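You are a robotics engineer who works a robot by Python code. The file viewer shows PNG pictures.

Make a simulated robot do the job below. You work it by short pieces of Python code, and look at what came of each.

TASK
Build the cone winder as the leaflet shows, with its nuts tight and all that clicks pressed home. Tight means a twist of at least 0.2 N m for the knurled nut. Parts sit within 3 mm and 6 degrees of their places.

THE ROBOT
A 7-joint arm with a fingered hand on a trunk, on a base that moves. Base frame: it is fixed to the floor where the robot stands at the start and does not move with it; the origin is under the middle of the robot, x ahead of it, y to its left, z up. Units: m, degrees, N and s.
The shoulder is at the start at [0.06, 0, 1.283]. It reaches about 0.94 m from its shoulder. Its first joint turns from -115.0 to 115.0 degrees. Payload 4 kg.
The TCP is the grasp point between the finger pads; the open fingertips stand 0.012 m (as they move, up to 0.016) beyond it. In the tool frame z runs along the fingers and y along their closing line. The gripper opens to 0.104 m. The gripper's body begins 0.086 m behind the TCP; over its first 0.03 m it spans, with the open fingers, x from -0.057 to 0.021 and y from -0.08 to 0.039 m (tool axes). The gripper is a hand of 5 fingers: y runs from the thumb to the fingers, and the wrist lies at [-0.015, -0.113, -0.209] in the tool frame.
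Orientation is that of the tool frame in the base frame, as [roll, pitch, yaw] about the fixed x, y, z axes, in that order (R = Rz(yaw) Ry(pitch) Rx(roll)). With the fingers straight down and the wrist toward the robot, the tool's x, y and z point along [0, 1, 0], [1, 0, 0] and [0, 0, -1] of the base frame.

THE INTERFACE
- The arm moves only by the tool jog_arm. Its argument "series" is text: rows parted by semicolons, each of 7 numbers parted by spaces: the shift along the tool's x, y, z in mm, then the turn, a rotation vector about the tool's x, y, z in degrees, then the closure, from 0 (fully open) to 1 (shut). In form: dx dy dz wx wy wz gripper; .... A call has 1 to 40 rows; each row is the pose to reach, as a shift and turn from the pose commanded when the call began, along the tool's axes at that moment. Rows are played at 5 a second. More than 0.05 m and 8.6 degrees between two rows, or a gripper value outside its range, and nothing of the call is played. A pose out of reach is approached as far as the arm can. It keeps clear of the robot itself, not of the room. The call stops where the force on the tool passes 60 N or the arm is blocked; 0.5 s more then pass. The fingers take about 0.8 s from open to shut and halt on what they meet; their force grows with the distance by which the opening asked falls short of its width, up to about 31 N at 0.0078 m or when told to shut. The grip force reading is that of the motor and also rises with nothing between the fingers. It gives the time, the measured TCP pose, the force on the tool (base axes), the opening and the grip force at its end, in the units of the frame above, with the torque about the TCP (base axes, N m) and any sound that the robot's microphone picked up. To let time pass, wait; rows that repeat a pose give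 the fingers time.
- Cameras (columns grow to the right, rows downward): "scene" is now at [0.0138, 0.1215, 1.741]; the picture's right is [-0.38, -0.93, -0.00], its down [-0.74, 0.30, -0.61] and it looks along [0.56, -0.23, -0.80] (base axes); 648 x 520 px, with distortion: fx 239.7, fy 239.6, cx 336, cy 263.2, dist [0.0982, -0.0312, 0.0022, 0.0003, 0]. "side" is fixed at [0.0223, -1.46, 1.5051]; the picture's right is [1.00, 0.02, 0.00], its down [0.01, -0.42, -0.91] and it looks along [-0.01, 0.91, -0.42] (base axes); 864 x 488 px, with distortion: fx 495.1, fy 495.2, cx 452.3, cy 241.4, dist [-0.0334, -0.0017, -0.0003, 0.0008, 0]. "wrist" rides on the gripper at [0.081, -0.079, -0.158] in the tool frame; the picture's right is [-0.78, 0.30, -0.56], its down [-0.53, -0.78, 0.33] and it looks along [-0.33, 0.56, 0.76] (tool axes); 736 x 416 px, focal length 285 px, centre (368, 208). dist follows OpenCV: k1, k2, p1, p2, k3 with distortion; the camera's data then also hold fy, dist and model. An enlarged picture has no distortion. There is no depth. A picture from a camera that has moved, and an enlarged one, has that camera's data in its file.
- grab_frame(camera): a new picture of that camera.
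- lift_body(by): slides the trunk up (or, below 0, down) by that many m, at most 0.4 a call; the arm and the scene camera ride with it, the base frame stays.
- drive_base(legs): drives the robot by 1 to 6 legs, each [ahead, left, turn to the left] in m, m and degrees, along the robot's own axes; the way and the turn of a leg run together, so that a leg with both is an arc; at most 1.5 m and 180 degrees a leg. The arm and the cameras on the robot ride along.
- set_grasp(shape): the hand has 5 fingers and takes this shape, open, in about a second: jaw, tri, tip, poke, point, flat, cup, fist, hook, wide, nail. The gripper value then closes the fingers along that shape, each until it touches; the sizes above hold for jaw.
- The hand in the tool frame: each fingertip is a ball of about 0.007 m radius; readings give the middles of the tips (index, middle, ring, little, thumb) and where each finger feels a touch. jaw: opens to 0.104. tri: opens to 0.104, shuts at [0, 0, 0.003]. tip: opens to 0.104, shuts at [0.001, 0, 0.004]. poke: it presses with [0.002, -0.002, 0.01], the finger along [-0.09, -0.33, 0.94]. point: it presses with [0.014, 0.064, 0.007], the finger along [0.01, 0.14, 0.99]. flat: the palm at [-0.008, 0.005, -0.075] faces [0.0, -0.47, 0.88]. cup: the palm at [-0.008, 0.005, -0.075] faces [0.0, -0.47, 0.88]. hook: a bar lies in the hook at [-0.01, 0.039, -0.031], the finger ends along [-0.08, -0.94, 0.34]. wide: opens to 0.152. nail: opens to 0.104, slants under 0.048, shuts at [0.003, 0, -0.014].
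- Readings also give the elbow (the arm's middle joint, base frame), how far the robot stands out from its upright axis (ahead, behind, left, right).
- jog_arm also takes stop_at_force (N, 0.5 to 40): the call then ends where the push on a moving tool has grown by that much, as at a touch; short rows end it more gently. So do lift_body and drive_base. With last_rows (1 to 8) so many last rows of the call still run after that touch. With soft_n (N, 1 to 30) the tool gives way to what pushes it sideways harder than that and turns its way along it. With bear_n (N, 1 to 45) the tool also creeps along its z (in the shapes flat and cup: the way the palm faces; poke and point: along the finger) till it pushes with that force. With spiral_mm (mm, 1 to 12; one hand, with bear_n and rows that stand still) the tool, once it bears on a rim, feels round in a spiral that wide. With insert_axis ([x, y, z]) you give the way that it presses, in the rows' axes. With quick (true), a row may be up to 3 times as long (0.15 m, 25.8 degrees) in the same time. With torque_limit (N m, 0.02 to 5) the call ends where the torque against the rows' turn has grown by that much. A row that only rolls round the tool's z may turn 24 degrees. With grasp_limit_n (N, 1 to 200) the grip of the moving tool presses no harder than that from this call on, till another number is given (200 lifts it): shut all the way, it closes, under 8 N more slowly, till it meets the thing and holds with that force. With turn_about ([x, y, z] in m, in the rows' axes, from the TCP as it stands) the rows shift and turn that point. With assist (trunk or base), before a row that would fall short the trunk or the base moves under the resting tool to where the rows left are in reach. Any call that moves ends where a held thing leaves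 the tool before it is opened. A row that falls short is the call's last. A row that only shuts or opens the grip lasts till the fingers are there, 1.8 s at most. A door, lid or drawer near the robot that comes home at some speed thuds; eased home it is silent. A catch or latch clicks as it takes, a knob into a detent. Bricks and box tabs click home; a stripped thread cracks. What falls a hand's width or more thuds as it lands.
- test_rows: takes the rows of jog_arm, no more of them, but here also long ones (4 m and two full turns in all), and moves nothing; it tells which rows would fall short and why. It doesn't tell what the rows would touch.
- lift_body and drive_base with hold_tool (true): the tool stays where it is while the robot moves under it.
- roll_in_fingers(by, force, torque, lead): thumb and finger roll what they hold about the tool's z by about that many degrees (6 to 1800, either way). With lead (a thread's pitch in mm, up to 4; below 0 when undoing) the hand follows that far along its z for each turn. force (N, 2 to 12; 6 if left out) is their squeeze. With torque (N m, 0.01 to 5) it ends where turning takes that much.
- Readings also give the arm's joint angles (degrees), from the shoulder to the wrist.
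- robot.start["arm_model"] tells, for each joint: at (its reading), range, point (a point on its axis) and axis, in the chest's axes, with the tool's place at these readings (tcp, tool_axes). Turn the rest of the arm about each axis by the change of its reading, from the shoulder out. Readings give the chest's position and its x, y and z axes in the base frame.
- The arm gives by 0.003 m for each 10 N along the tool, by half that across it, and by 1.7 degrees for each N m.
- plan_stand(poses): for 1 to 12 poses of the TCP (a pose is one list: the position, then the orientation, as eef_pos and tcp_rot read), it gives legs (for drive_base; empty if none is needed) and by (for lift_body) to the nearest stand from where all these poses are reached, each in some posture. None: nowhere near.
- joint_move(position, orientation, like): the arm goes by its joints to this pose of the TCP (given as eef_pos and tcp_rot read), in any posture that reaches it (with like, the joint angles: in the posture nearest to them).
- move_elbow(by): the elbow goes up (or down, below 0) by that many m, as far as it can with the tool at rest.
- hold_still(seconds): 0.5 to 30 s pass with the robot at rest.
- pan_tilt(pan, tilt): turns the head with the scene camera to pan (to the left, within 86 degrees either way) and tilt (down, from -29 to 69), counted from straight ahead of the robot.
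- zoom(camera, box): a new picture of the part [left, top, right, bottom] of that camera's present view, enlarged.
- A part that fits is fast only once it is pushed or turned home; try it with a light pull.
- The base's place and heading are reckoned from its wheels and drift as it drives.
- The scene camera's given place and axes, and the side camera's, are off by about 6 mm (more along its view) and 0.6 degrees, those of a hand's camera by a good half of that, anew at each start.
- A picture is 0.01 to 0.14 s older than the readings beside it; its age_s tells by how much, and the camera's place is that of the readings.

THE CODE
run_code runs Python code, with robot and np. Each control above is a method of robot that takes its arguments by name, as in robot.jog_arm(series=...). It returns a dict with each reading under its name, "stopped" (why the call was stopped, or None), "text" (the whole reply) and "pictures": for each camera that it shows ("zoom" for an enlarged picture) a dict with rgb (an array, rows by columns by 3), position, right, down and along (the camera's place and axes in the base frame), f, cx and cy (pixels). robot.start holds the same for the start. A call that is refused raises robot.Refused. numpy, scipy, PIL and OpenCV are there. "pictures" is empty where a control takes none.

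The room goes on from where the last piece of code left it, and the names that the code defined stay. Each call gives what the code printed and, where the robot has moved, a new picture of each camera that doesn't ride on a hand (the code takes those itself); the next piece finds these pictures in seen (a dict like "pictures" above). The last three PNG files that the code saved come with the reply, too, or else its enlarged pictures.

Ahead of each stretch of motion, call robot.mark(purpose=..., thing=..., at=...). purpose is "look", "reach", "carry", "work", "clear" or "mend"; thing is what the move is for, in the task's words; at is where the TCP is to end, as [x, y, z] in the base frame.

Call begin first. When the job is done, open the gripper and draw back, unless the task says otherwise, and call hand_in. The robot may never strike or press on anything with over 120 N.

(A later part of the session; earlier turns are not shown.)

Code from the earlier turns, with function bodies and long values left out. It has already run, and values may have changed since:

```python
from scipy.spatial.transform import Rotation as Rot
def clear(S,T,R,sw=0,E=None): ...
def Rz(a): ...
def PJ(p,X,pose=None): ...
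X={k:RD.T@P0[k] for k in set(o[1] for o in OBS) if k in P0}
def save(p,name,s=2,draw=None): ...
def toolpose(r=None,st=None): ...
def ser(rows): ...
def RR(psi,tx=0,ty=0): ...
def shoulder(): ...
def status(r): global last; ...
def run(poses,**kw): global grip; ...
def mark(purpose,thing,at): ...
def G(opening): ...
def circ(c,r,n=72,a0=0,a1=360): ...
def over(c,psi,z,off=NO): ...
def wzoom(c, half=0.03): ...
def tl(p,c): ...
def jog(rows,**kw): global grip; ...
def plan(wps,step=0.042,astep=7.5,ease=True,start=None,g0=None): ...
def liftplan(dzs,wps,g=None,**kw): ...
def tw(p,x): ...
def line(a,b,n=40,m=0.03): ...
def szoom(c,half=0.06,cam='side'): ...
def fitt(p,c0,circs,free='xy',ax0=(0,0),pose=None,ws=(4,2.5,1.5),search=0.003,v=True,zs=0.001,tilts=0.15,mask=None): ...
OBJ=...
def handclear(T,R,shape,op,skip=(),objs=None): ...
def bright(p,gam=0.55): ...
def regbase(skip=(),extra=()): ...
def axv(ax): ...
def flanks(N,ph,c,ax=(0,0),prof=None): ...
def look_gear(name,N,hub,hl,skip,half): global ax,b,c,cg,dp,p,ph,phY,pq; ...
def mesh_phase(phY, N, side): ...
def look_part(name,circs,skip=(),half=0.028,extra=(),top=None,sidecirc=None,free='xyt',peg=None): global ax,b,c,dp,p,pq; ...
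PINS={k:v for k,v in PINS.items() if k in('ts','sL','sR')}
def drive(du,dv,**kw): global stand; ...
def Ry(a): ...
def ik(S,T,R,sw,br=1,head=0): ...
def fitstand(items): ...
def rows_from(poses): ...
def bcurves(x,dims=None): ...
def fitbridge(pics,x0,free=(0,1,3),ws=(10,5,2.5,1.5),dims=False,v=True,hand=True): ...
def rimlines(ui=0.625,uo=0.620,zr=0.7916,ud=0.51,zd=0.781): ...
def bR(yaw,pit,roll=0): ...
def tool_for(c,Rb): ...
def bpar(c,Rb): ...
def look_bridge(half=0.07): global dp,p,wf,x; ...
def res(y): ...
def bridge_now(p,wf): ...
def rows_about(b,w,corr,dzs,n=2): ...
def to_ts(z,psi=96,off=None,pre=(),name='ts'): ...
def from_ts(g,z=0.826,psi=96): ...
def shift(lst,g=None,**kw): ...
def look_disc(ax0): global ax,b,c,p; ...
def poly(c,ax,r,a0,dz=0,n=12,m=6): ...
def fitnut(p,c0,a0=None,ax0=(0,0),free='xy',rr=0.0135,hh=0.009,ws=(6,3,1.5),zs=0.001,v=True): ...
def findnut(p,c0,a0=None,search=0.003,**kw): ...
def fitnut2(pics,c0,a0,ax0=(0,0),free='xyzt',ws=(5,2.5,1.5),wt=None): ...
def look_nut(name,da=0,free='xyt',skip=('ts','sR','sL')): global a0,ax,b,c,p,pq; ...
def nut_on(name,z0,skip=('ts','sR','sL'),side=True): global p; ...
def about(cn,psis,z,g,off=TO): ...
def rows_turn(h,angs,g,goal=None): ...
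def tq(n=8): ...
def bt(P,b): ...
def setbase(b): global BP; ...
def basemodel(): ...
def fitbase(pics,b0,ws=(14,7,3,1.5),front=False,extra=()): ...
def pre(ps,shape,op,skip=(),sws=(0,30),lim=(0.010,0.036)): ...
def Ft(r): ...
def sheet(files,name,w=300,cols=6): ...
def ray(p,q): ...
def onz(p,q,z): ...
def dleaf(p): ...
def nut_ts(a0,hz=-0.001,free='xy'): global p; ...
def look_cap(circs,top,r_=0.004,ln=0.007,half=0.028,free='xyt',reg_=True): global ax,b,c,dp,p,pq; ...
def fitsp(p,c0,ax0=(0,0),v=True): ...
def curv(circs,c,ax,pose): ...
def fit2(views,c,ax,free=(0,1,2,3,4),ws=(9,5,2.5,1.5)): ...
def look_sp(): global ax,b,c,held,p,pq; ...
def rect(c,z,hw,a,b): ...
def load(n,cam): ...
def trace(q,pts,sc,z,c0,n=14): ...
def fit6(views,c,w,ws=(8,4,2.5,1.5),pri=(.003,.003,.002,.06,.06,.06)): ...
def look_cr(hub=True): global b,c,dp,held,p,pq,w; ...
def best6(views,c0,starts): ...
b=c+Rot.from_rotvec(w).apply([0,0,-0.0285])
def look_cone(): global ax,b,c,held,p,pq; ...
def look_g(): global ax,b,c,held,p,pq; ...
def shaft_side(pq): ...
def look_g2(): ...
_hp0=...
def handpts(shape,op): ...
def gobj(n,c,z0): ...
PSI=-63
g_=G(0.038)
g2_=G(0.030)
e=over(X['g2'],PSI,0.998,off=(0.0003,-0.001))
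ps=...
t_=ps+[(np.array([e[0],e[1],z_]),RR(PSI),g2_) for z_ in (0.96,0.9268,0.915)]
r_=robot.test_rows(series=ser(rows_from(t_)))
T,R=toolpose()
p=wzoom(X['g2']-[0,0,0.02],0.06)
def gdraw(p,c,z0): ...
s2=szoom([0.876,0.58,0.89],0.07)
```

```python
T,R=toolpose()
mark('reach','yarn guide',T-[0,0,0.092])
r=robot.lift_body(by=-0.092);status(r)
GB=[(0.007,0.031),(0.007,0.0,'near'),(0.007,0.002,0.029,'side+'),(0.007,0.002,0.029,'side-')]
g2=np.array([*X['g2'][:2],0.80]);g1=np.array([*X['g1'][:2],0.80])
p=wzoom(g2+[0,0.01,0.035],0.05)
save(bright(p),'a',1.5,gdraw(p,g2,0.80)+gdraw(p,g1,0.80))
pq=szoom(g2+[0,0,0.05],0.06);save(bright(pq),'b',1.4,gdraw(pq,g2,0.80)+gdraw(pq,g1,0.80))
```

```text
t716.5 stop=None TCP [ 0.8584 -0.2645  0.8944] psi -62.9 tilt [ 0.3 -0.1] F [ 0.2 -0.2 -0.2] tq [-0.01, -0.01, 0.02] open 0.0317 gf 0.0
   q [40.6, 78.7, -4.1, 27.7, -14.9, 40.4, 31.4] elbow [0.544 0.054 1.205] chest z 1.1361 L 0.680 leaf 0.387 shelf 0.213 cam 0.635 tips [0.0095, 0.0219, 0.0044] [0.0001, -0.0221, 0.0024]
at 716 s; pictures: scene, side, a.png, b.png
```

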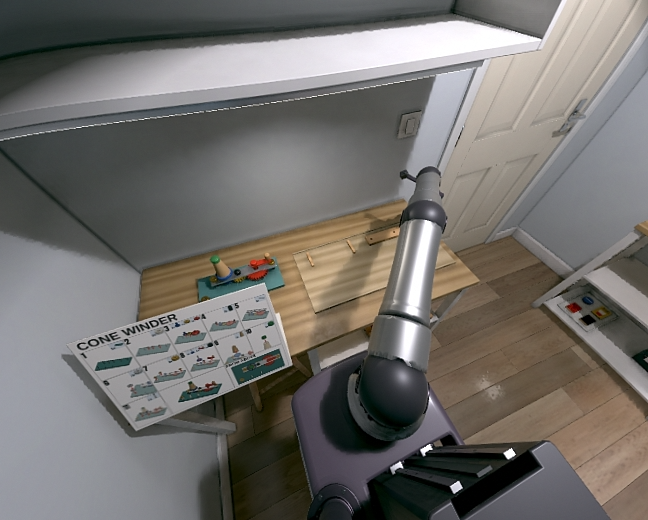

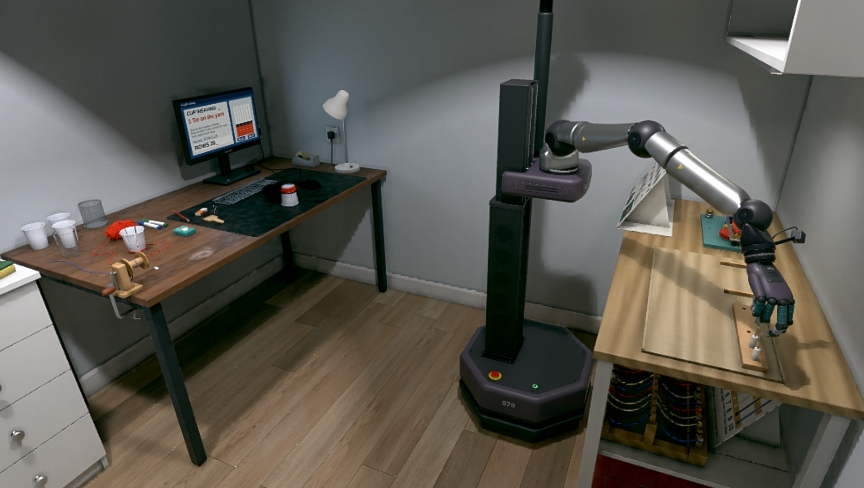

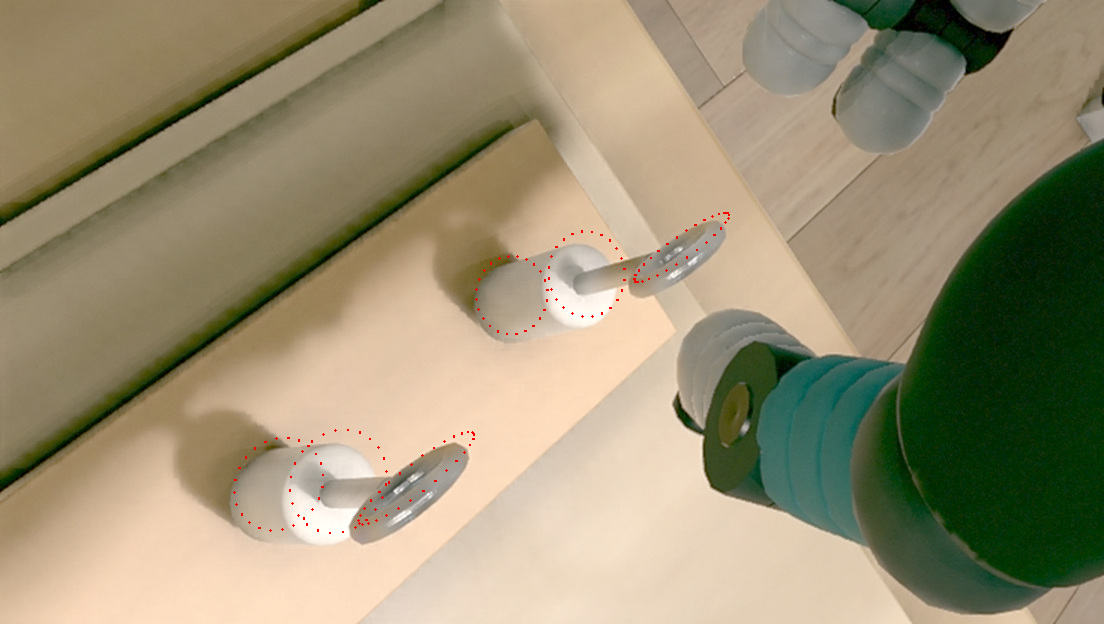

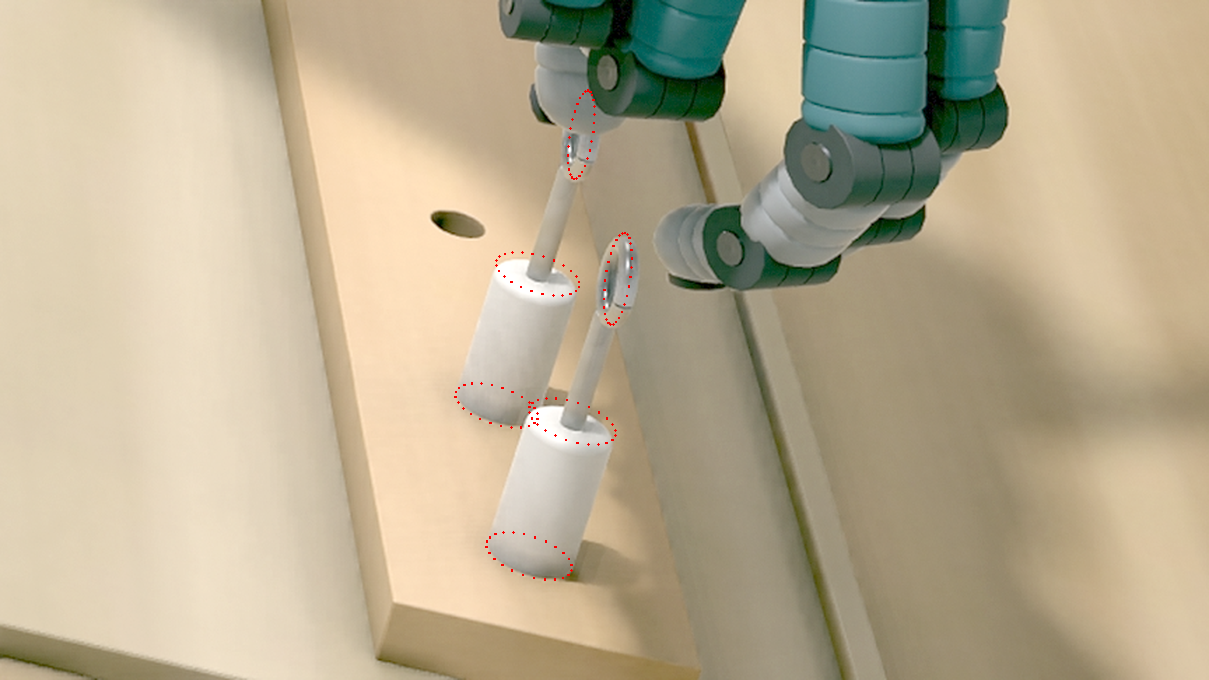

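```python
GB=[(0.007,0.0292),(0.007,0.0005,'near'),(0.007,0.002,0.028,'side+'),(0.007,0.002,0.028,'side-')]
GBs=[(0.007,0.0292,'far'),(0.007,0.0005,'near'),(0.007,0.002,0.028,'side+'),(0.007,0.002,0.028,'side-')]
p.pop('draw',None)
c,ax=fitt(p,g2,GB,'xy');c1,ax1=fitt(p,g1,GB,'xy')
p.pop('draw',None)
c,ax=fitt(p,c,GB,'xyz',search=0);c1,ax1=fitt(p,c1,GB,'xyz',search=0)
print(tl(p,c),tl(p,c1),np.linalg.norm(c-c1))
save(bright(p),'a',1.5,p['draw'])
cs_,axs=fit2([(pq,GBs)],g2,np.zeros(2),free=(0,2,4));save(bright(pq),'b',1.4,pq['draw'])
```

```text
fit [ 0.8576 -0.2608  0.8   ] tilt [0. 0.] r [0.007 0.007 0.007 0.007] n 99 inl 85 moved [-0.99  1.3   0.  ]
fit [ 0.8579 -0.2108  0.8   ] tilt [0. 0.] r [0.007 0.007 0.007 0.007] n 96 inl 76 moved [-0.99  1.39  0.  ]
fit [ 0.8572 -0.2617  0.7976] tilt [0. 0.] r [0.007 0.007 0.007 0.007] n 98 inl 92 moved [-0.37 -0.93 -2.38]
fit [ 0.8577 -0.211   0.7991] tilt [0. 0.] r [0.007 0.007 0.007 0.007] n 95 inl 75 moved [-0.15 -0.19 -0.89]
[ 0.0003 -0.0017  0.097 ] [ 0.0238 -0.0467  0.0957] 0.0507268663846904
fit2 [ 0.8586 -0.2621  0.7998] tilt [0. 0.] inl 77 82
at 716 s; pictures: a.png, b.png
```

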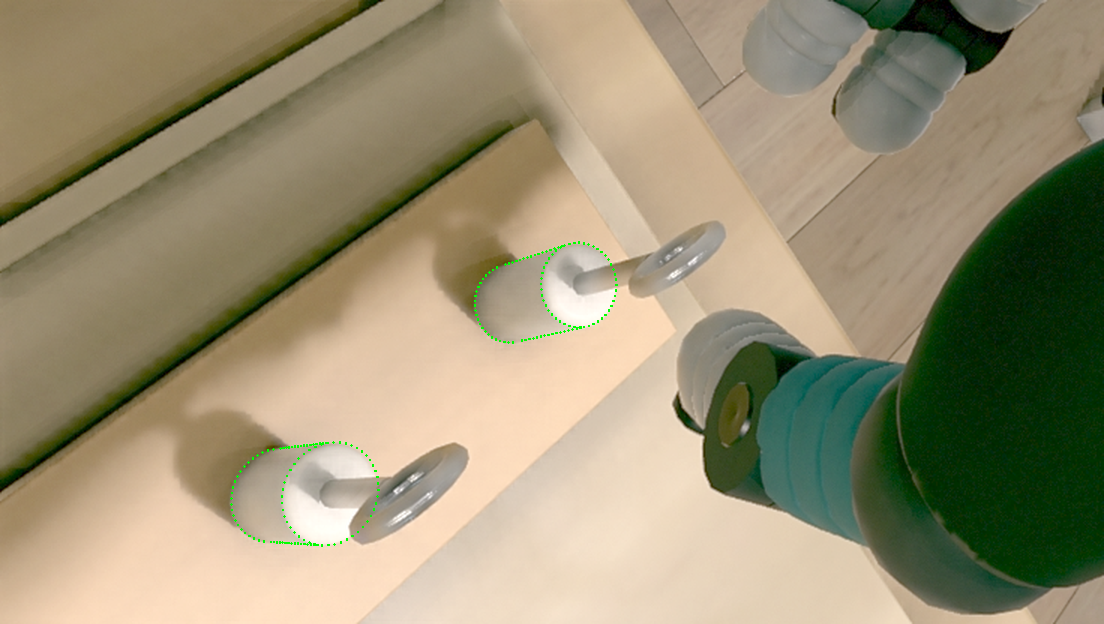

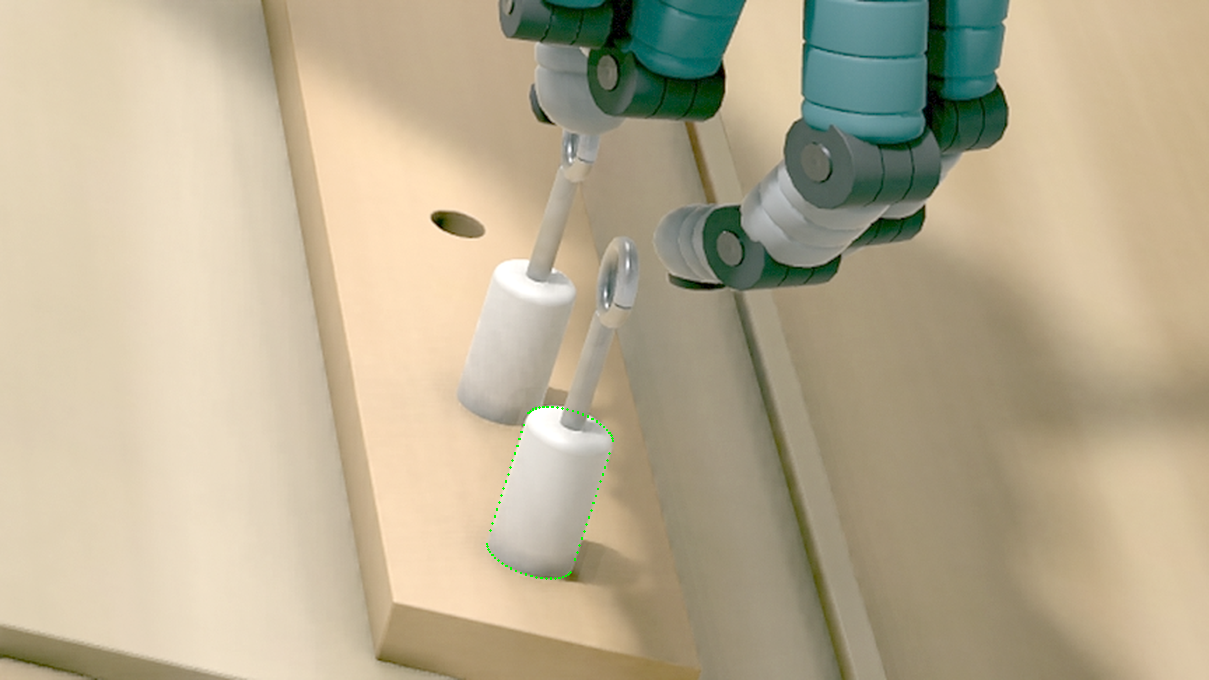

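```python
T,R=toolpose()
cc=(tl(p,c)+np.array([0.0015,-0.0022,0.0947]))/2
d=R@(cc-np.array([0.0002,-0.0002,0.0255]));print(d)
mark('reach','yarn guide',T+d)
r=shift([(d[0]*1e3*s,d[1]*1e3*s,-d[2]*1e3*k) for s,k in ((0.7,0.07),(1,0.2),(1,0.45),(1,0.72),(1,0.92),(1,1))],stop_at_force=3)
p=wzoom(g2+[0,0,0.03],0.045)
save(bright(p),'a',1.5,gdraw(p,g2,0.80))
pq=szoom(g2+[0,0,0.035],0.05);save(bright(pq),'b',1.3)
```

```text
[-0.0005  0.0022 -0.0703]
t719.9 stop=None TCP [ 0.8582 -0.2618  0.823 ] psi -62.9 tilt [ 0.4 -0.2] F [-1.2 -0.  -0.3] tq [0.01, 0.04, -0.01] open 0.0317 gf 0.1
   q [40.3, 86.4, -5.4, 24.3, -15.1, 36.4, 33.5] elbow [0.551 0.051 1.158] chest z 1.1361 L 0.686 leaf 0.372 shelf 0.261 cam 0.635 tips [0.0095, 0.0219, 0.0044] [0.0001, -0.0221, 0.0024]
    {"joints allow a turn about the tool's z of": [10.0, -40.0]}
at 720 s; pictures: scene, side, a.png, b.png
```

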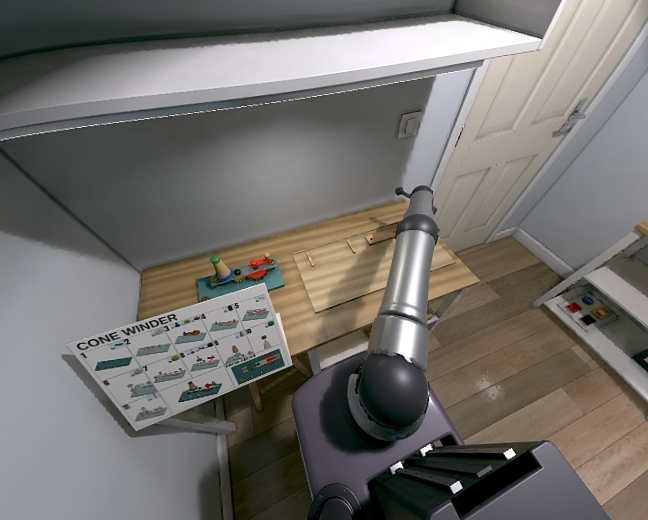

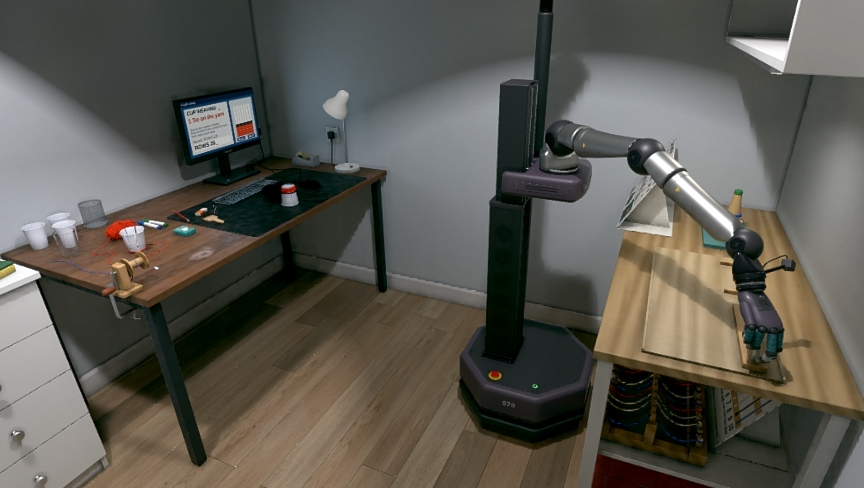

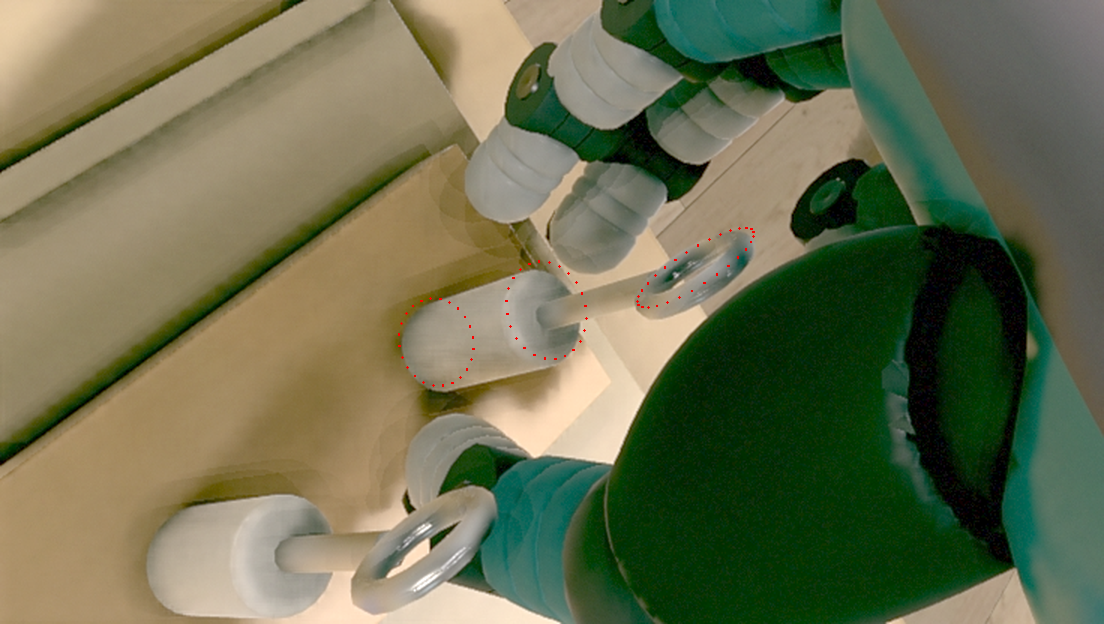

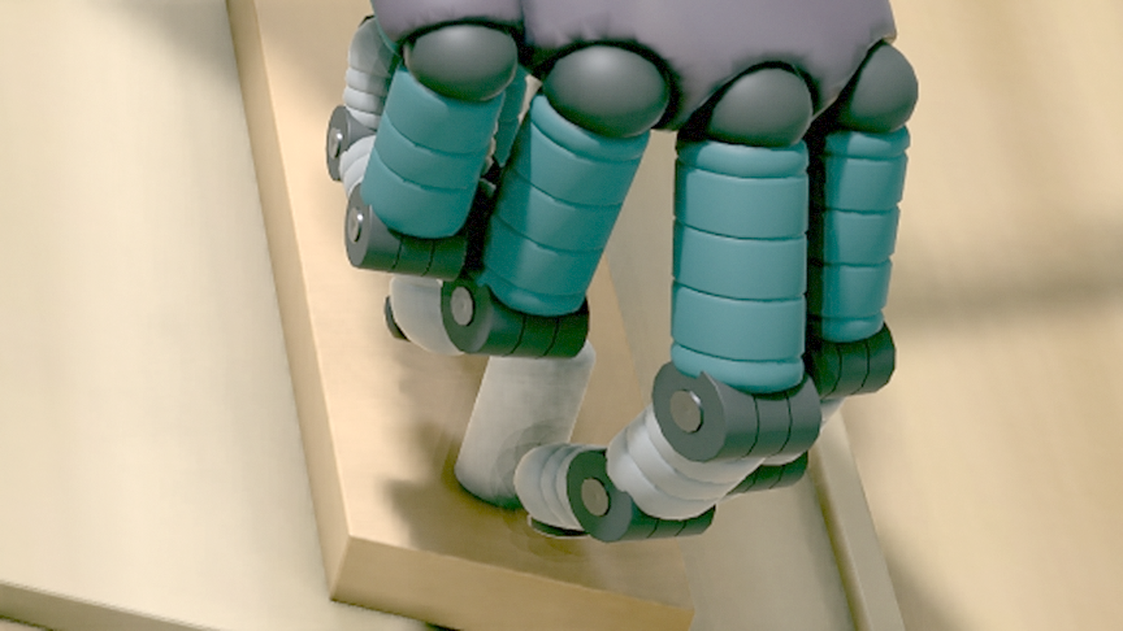

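```python
c,ax=fitt(p,g2,GB,'xy');print(tl(p,c));p.pop('draw',None)
c,ax=fitt(p,c,GB,'xyz',search=0);print(tl(p,c))
save(bright(p),'a',1.5,p['draw']);print(r['fingertips'])
```

```text
fit [ 0.8578 -0.2617  0.8   ] tilt [0. 0.] r [0.007 0.007 0.007 0.007] n 100 inl 92 moved [-0.76  0.35  0.  ]
[ 0.0009 -0.0005  0.0234]
fit [ 0.8578 -0.2617  0.8   ] tilt [0. 0.] r [0.007 0.007 0.007 0.007] n 100 inl 92 moved [0.01 0.03 0.05]
[ 0.0009 -0.0005  0.0234]
[[0.0095, 0.0219, 0.0044], [-0.0091, 0.0222, 0.0041], [-0.0249, -0.0067, -0.0554], [-0.0361, -0.0087, -0.0613], [0.0001, -0.0221, 0.0024]]
at 720 s; pictures: a.png
```

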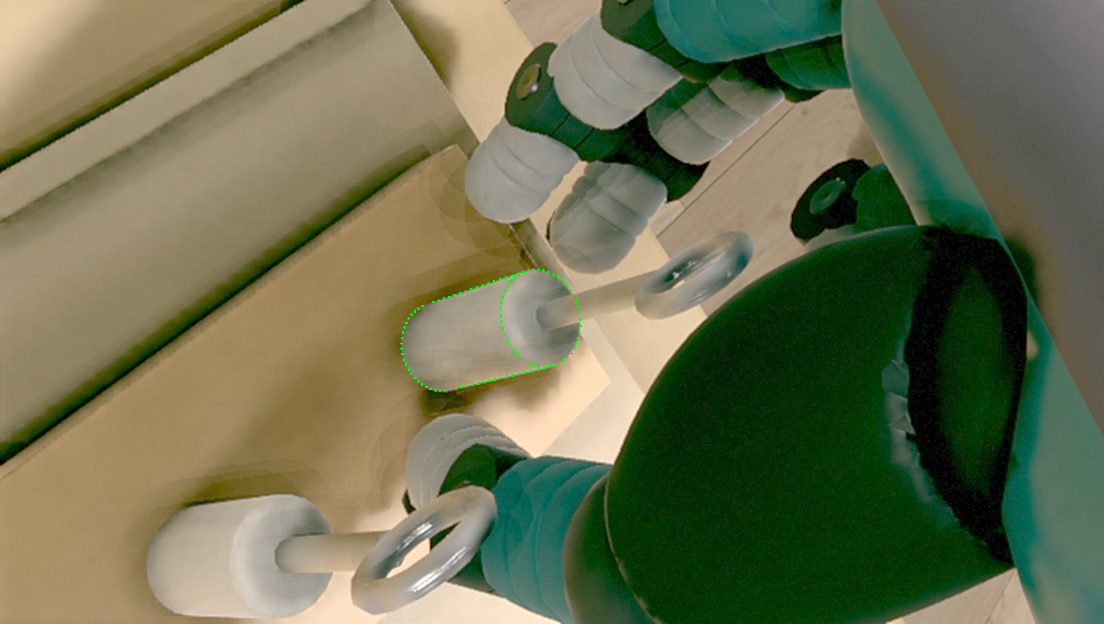

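```python
r=jog([np.r_[0,0,0,0,0,0,1]],grasp_limit_n=7.5)
def gfit(p,c0,free='xyzt',**kw):
    return fitt(p,c0,GBH,free,**kw)
GBH=[(0.007,0.0292),(0.007,0.0005,'near'),(0.007,0.002,0.012,'side+'),(0.007,0.002,0.012,'side-')]
p=wzoom(g2+[0,0,0.03],0.045)
c,ax=gfit(p,c);held=tl(p,c);print(held,r['fingertips'])
save(bright(p),'a',1.5,p['draw'])
pq=szoom(g2+[0,0,0.035],0.05);save(bright(pq),'b',1.3)
```

```text
t721.5 stop=None TCP [ 0.8583 -0.262   0.8231] psi -62.9 tilt [ 0.3 -0.1] F [-0.6  0.1 -0.2] tq [-0.01, 0.02, 0.0] open 0.0079 gf 7.3
   q [40.3, 86.4, -5.4, 24.3, -15.1, 36.4, 33.5] elbow [0.551 0.051 1.158] chest z 1.1361 L 0.686 leaf 0.372 shelf 0.261 cam 0.634 tips [0.0092, 0.0096, 0.0042] [0.0016, -0.0121, 0.0022]
    {'mean force': [0.16, -0.14, 0.01], 'touch': [[0.0059, 0.0055, 0.0037], [-0.004, 0.0054, 0.004], None, None, [0.001, -0.0054, 0.003]], "joints allow a turn about the tool's z of": [10.0, -40.0]}
fit [ 0.8584 -0.2625  0.7999] tilt [1.3 1.1] r [0.007 0.007 0.007 0.007] n 88 inl 83 moved [ 0.6  -0.77 -0.1 ]
[0.001  0.0004 0.0236] [[0.0092, 0.0096, 0.0042], [-0.0084, 0.0074, 0.0047], [-0.025, -0.0077, -0.0577], [-0.0359, -0.0074, -0.064], [0.0016, -0.0121, 0.0022]]
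at 722 s; pictures: scene, side, a.png, b.png
```

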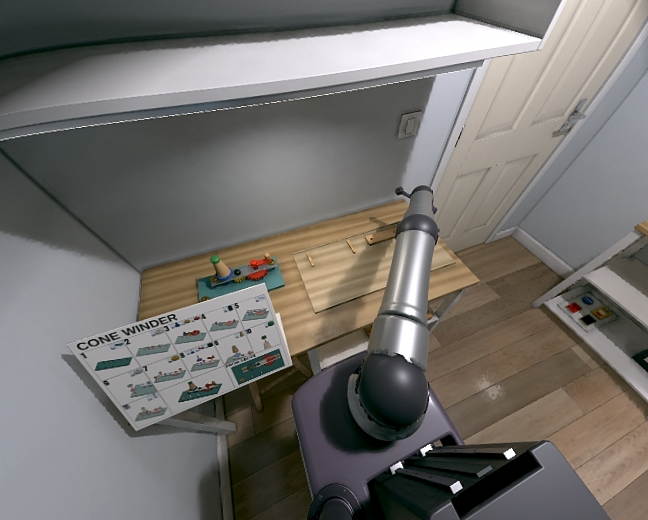

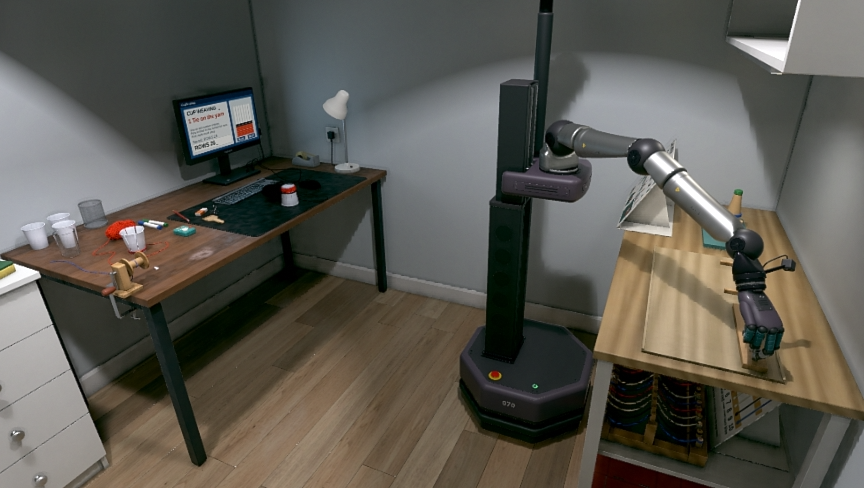

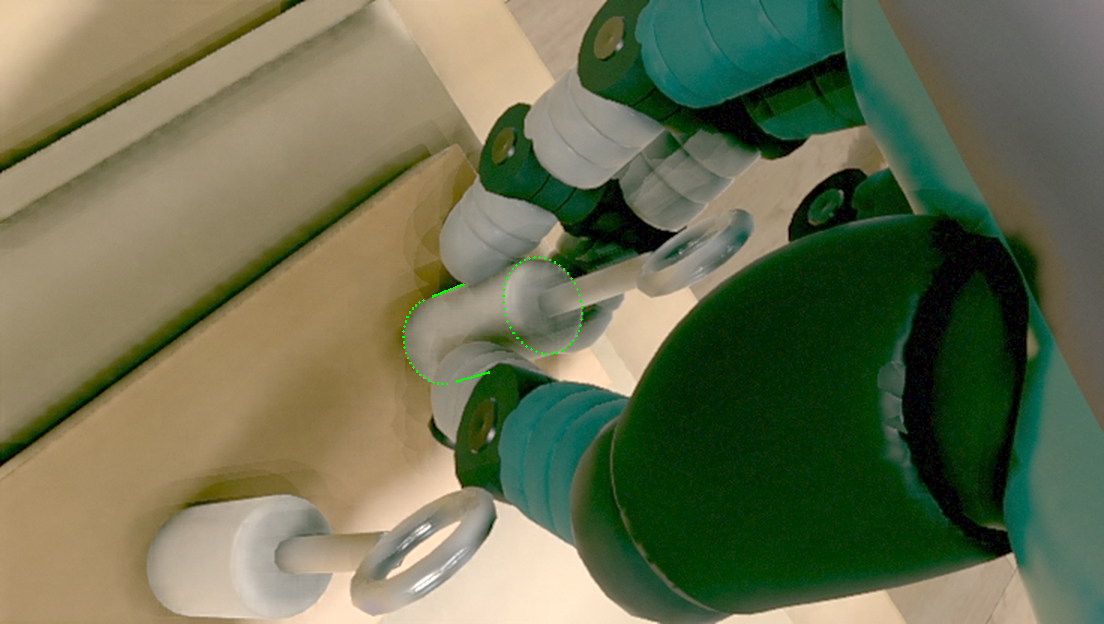

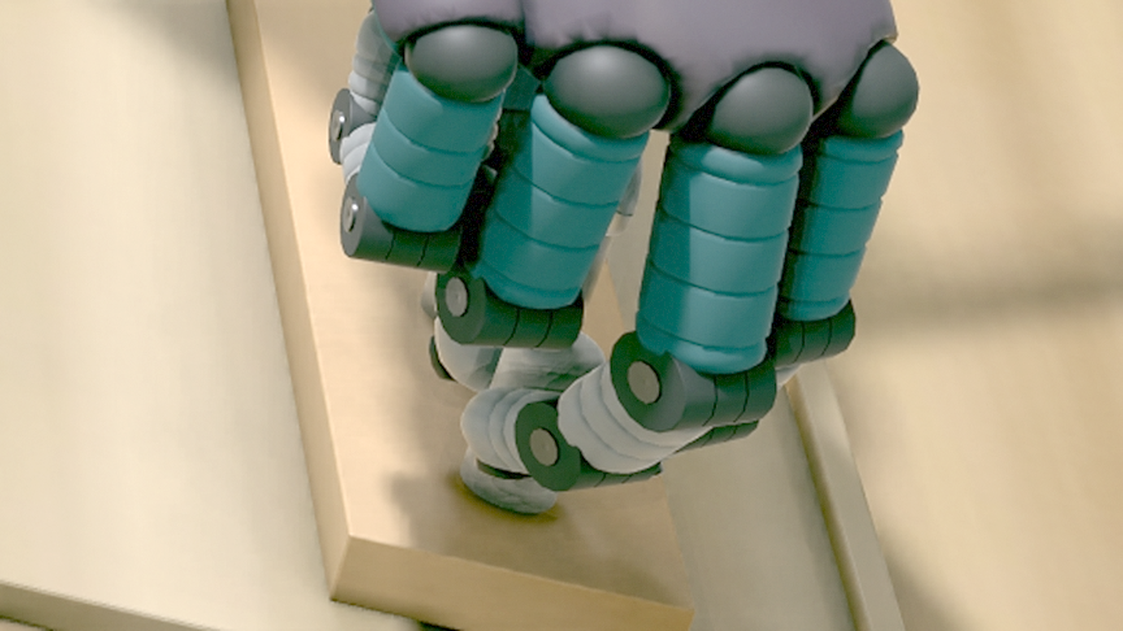

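```python
S=shoulder()
for dz in (0.06,0.09,0.12,0.15):
    print(dz,[np.round(clear(S+[0,0,dz],np.array([*X['h1'][:2],0.8183]),RR(PSI),sw),3) for sw in (-20,0,30)],np.round(clear(S+[0,0,dz],np.array([0.81,0.3,0.94]),RR(PSI),0),3))
T,R=toolpose()
for k in ('g2b','g2r'): OBJ.pop(k,None)
mark('carry','yarn guide',T+[0,0,0.11])
r=robot.lift_body(by=0.11,stop_at_force=5);status(r)
T,R=toolpose()
p=wzoom(T+R@[0,0,-0.005],0.045)
c,ax=gfit(p,tw(p,held));held=tl(p,c);print(held)
save(bright(p),'a',1.5,p['draw'])
pq=szoom(T+[0,0,-0.015],0.035);save(bright(pq),'b',1.3)
```

```text
0.06 [array([0.641, 0.01 , 0.238, 0.205]), array([0.641, 0.018, 0.212, 0.205]), array([0.641, 0.023, 0.193, 0.205])] [0.479 0.107 0.107 0.213]
0.09 [array([0.649, 0.012, 0.233, 0.205]), array([0.649, 0.019, 0.209, 0.205]), array([0.649, 0.024, 0.19 , 0.205])] [0.483 0.107 0.096 0.213]
0.12 [array([0.659, 0.012, 0.23 , 0.205]), array([0.659, 0.019, 0.208, 0.205]), array([0.659, 0.024, 0.191, 0.205])] [0.489 0.107 0.085 0.213]
0.15 [array([0.67 , 0.013, 0.229, 0.205]), array([0.67 , 0.018, 0.21 , 0.205]), array([0.67 , 0.022, 0.196, 0.205])] [0.496 0.107 0.076 0.213]
t729.0 stop=None TCP [ 0.857  -0.2624  0.9334] psi -62.9 tilt [ 0.4 -0.1] F [-0.3 -0.1 -0.1] tq [0.01, -0.04, 0.01] open 0.007 gf 5.1
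   q [40.3, 86.1, -5.3, 24.7, -15.1, 36.3, 33.6] elbow [0.55  0.055 1.269] chest z 1.2454 L 0.685 leaf 0.413 shelf 0.163 cam 0.635 tips [0.0092, 0.0096, 0.0042] [0.0002, -0.0129, 0.0022]
    {'touch': [[0.0047, 0.0052, 0.0043], [-0.0054, 0.0042, 0.0042], None, None, [0.0, -0.0068, 0.0031]]}
fit [ 0.8556 -0.2658  0.9093] tilt [-1.6  0.9] r [0.007 0.007 0.007 0.007] n 55 inl 45 moved [-1.69 -3.3   0.42]
[-0.002   0.0025  0.0231]
at 729 s; pictures: scene, side, a.png, b.png
```

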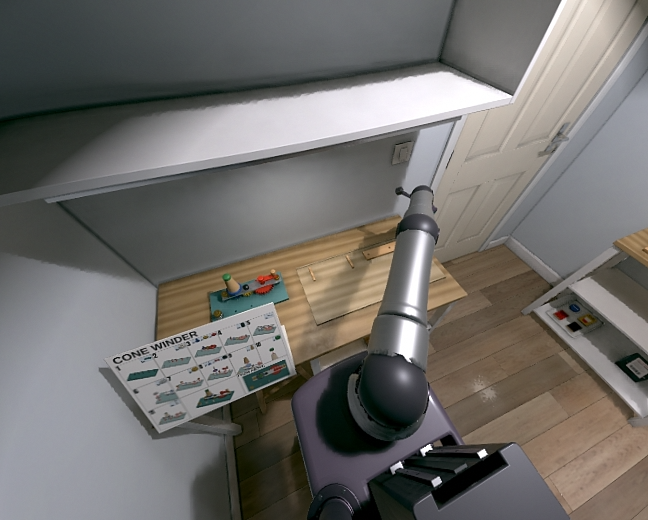

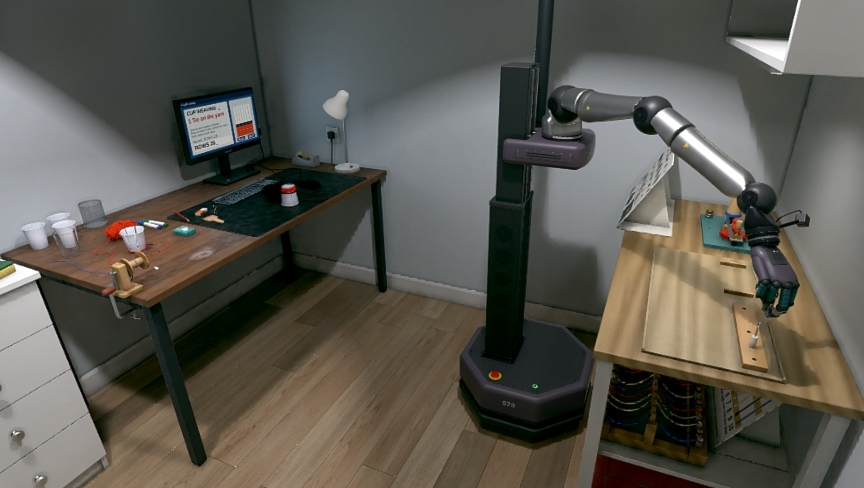

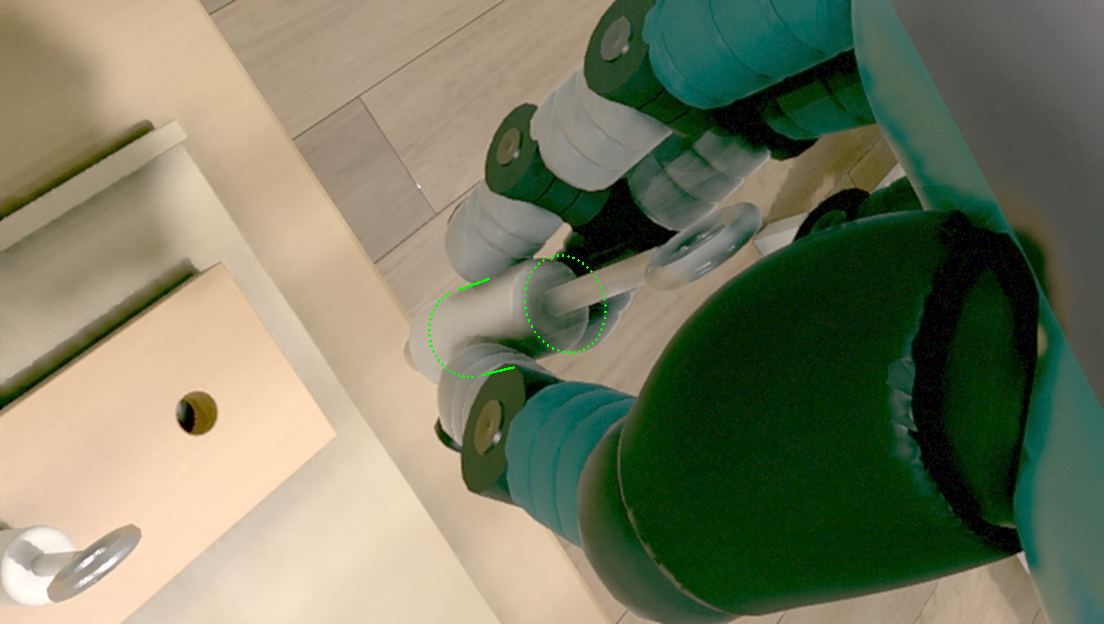

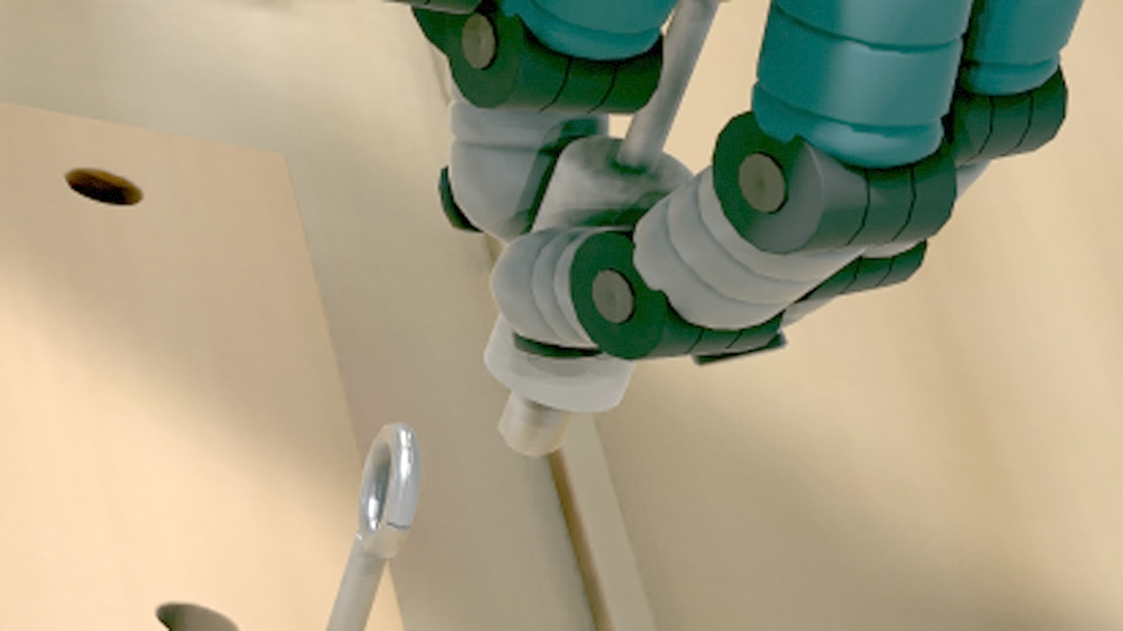

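```python
held=np.array([0.0005,0.0006,0.0236])
h1=X['h1'].copy();h2=X['h2'].copy();print(h1,h2,PINS.keys())
e=over(h1,PSI,0.846,off=held[:2])
ps=plan([(0.84,-0.15,0.94,PSI,1),(0.80,0.25,0.94,PSI,1),(0.795,0.52,0.92,PSI,1),(0.802,0.592,0.875,PSI,1),(*e,1)],step=0.042)
pre(ps,'tri',0.008,sws=(-20,0,30,50))
for t,R_,g in ps[-8:]: print(np.round(t,4),end=' ')
mark('carry','yarn guide',e)
r=run(ps)
T,R=toolpose();dp=regbase(('ts','sR','sL'))
p=wzoom(T+R@[0,0,0.01],0.05);p['dp']=dp
save(bright(p),'a',1.5,[(PJ(p,circ(h1,0.0036,24)),(255,0,0)),(PJ(p,circ(h2,0.0036,24)),(255,0,0))])
pq=szoom(h1+[0,0,0.03],0.045);save(bright(pq),'b',1.3,[(PJ(pq,circ(h1,0.0036,24)),(255,0,0))])
s2=szoom([0.70,0.6,1.02],0.16);save(bright(s2),'c',1.1)
```

```text
[0.8037 0.6    0.7947] [0.8035 0.5382 0.7947] dict_keys(['ts', 'sL', 'sR'])
rows 23 Lmax 0.667 leaf 0.031 shelf 0.081 cam 0.192 hand (np.float64(17.8), 'plat', 'index')
[0.7967 0.3823 0.9355] [0.7959 0.4239 0.9323] [0.7954 0.4653 0.928 ] [0.795  0.5066 0.9223] [0.7963 0.5466 0.9113] [0.8005 0.5812 0.8886] [0.8027 0.598  0.8604] [0.803  0.6003 0.846 ] t734.8 stop=None TCP [0.8047 0.6006 0.8459] psi -63.1 tilt [ 0.  -0.3] F [-0.   0.3  0.4] tq [0.01, -0.02, 0.01] open 0.0078 gf 5.1
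   q [-55.4, 88.4, -34.7, 45.7, 1.1, 62.5, 111.7] elbow [0.481 0.564 1.256] chest z 1.246 L 0.646 leaf 0.027 shelf 0.232 cam 0.201 tips [0.0088, 0.0084, 0.0018] [0.0001, -0.013, 0.0021]
    {'touch': [[0.0057, 0.0048, 0.0037], [-0.0042, 0.0041, 0.0043], None, None, [0.0009, -0.0069, 0.0032]], "joints allow a turn about the tool's z of": [30.0, -200.0]}
reg dp [-0.9  -2.18  0.15] [-0.012 -0.014  0.015] n 66 inl 62 med 0.23
at 735 s; pictures: scene, side, a.png, b.png, c.png
```

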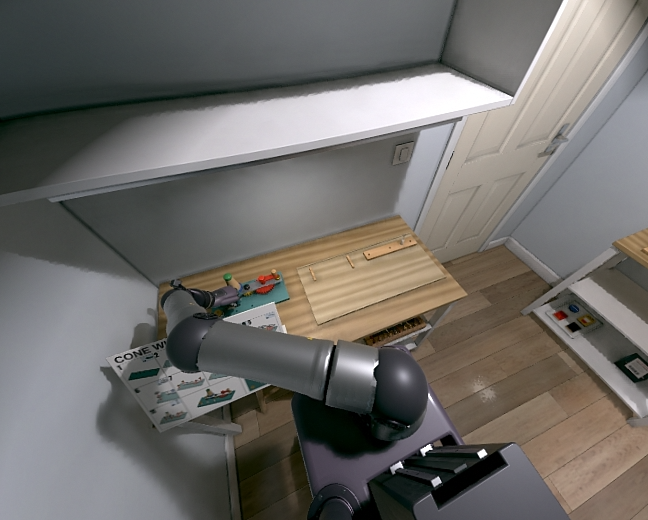

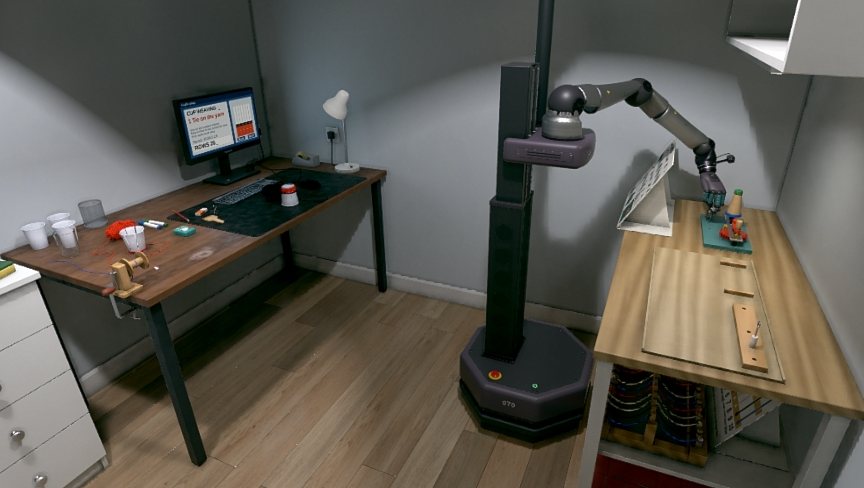

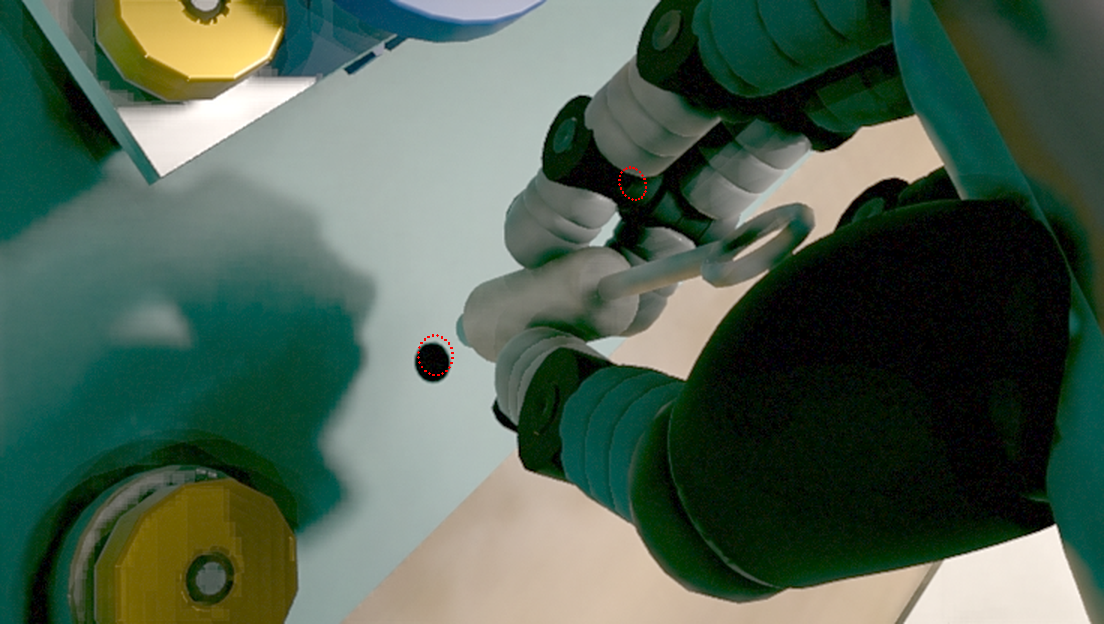

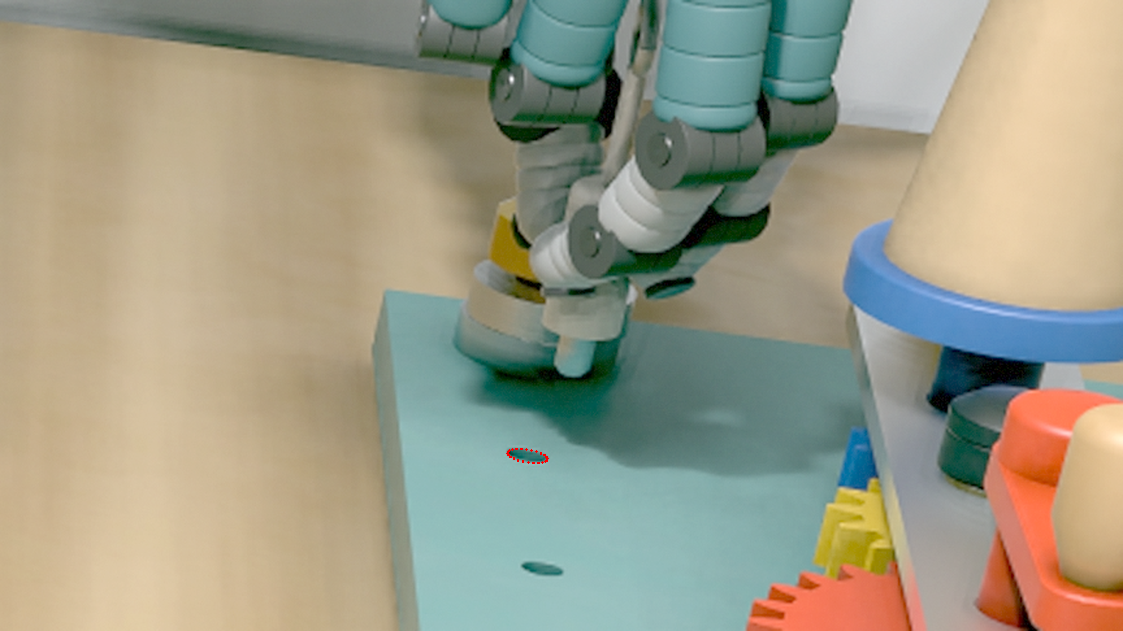

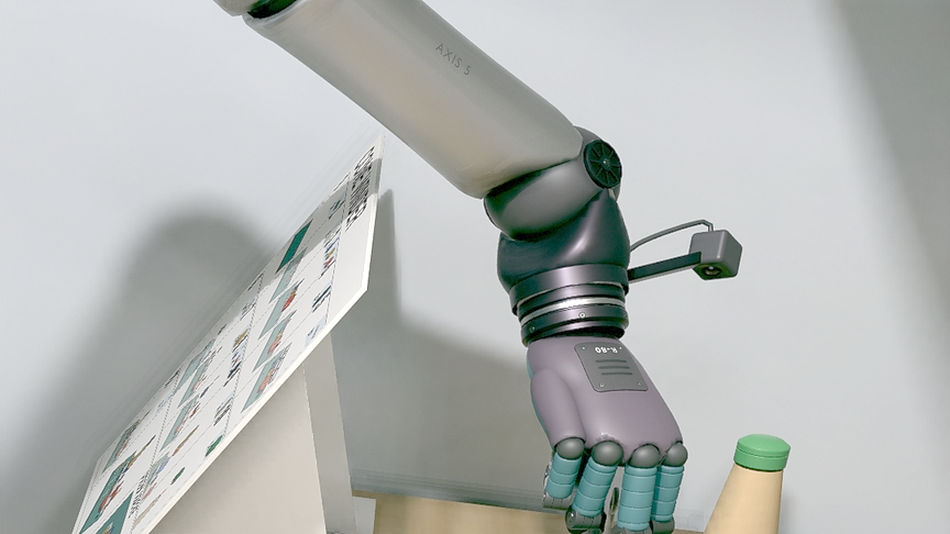

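```python
GW=[(0.007,0.0292,'far'),(0.007,0.0005,'near'),(0.007,0.002,0.012,'side+'),(0.007,0.002,0.012,'side-'),(0.0019,0.034,0.050,'side+'),(0.0019,0.034,0.050,'side-')]
GS=[(0.007,0.0003,'near'),(0.007,0.001,0.007,'side+'),(0.007,0.001,0.007,'side-'),(0.0032,-0.007,-0.0025,'side+'),(0.0032,-0.007,-0.0025,'side-')]
def ringpts(c,ax,yaw,Rr_=0.0085,zc=0.0627):
    a=np.radians(np.arange(0,360,10));P=np.c_[0*a,Rr_*np.cos(a),zc+Rr_*np.sin(a)]@Rz(np.radians(yaw)).T
    return c+P@Rot.from_rotvec([ax[0],ax[1],0]).as_matrix().T
def look_gd(h,ax0=None):
    global p,pq,c,ax,b,held,hw,hs
    T,R=toolpose();dp=regbase(('ts','sR','sL'))
    p=wzoom(T+R@[0,0,0.004],0.042);p['dp']=dp
    pq=szoom(T+R@[0,0,0.028],0.025)
    c0=tw(p,held)
    c,ax=fit2([(p,GW)],c0,np.zeros(2) if ax0 is None else ax0,free=(0,1,3,4),ws=(7,4,2.5,1.5));dw=list(p['draw'])
    hw,_=fit2([(p,[(0.0036,0)])],h.copy(),np.zeros(2),free=(0,1),ws=(9,5,2.5,1.5));dw+=p['draw']
    cs_,axs=fit2([(pq,GS)],c,ax,free=(0,2),ws=(9,5,2.5,1.5));ds=list(pq['draw'])
    hs,_=fit2([(pq,[(0.0036,0)])],h.copy(),np.zeros(2),free=(0,2),ws=(6,3,1.5));ds+=pq['draw']
    held=tl(p,c);b=c-0.009*axv(ax)
    print('held',held,'wrist peg-hole mm',(b-hw)*1e3,'side du,dz',((cs_-0.009*axv(ax)-hs)*1e3)[[0,2]])
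    save(bright(p),'a',1.5,dw+[(PJ(p,ringpts(c,ax,0)),(255,0,0))]);save(bright(pq),'b',1.3,ds)
look_gd(h1)
```

```text
reg dp [-0.93 -2.16  0.15] [-0.011 -0.013  0.014] n 66 inl 61 med 0.23
fit2 [0.8072 0.6016 0.8227] tilt [ 2.  -0.8] inl 94 103
fit2 [0.8032 0.6014 0.7947] tilt [0. 0.] inl 50 50
fit2 [0.8078 0.6016 0.8222] tilt [ 2.  -0.8] inl 84 86
fit2 [0.8037 0.6    0.7948] tilt [0. 0.] inl 49 50
held [ 0.0021 -0.0006  0.0236] wrist peg-hole mm [ 4.0877  0.5377 19.0306] side du,dz [ 4.2859 18.425 ]
at 735 s; pictures: a.png, b.png
```

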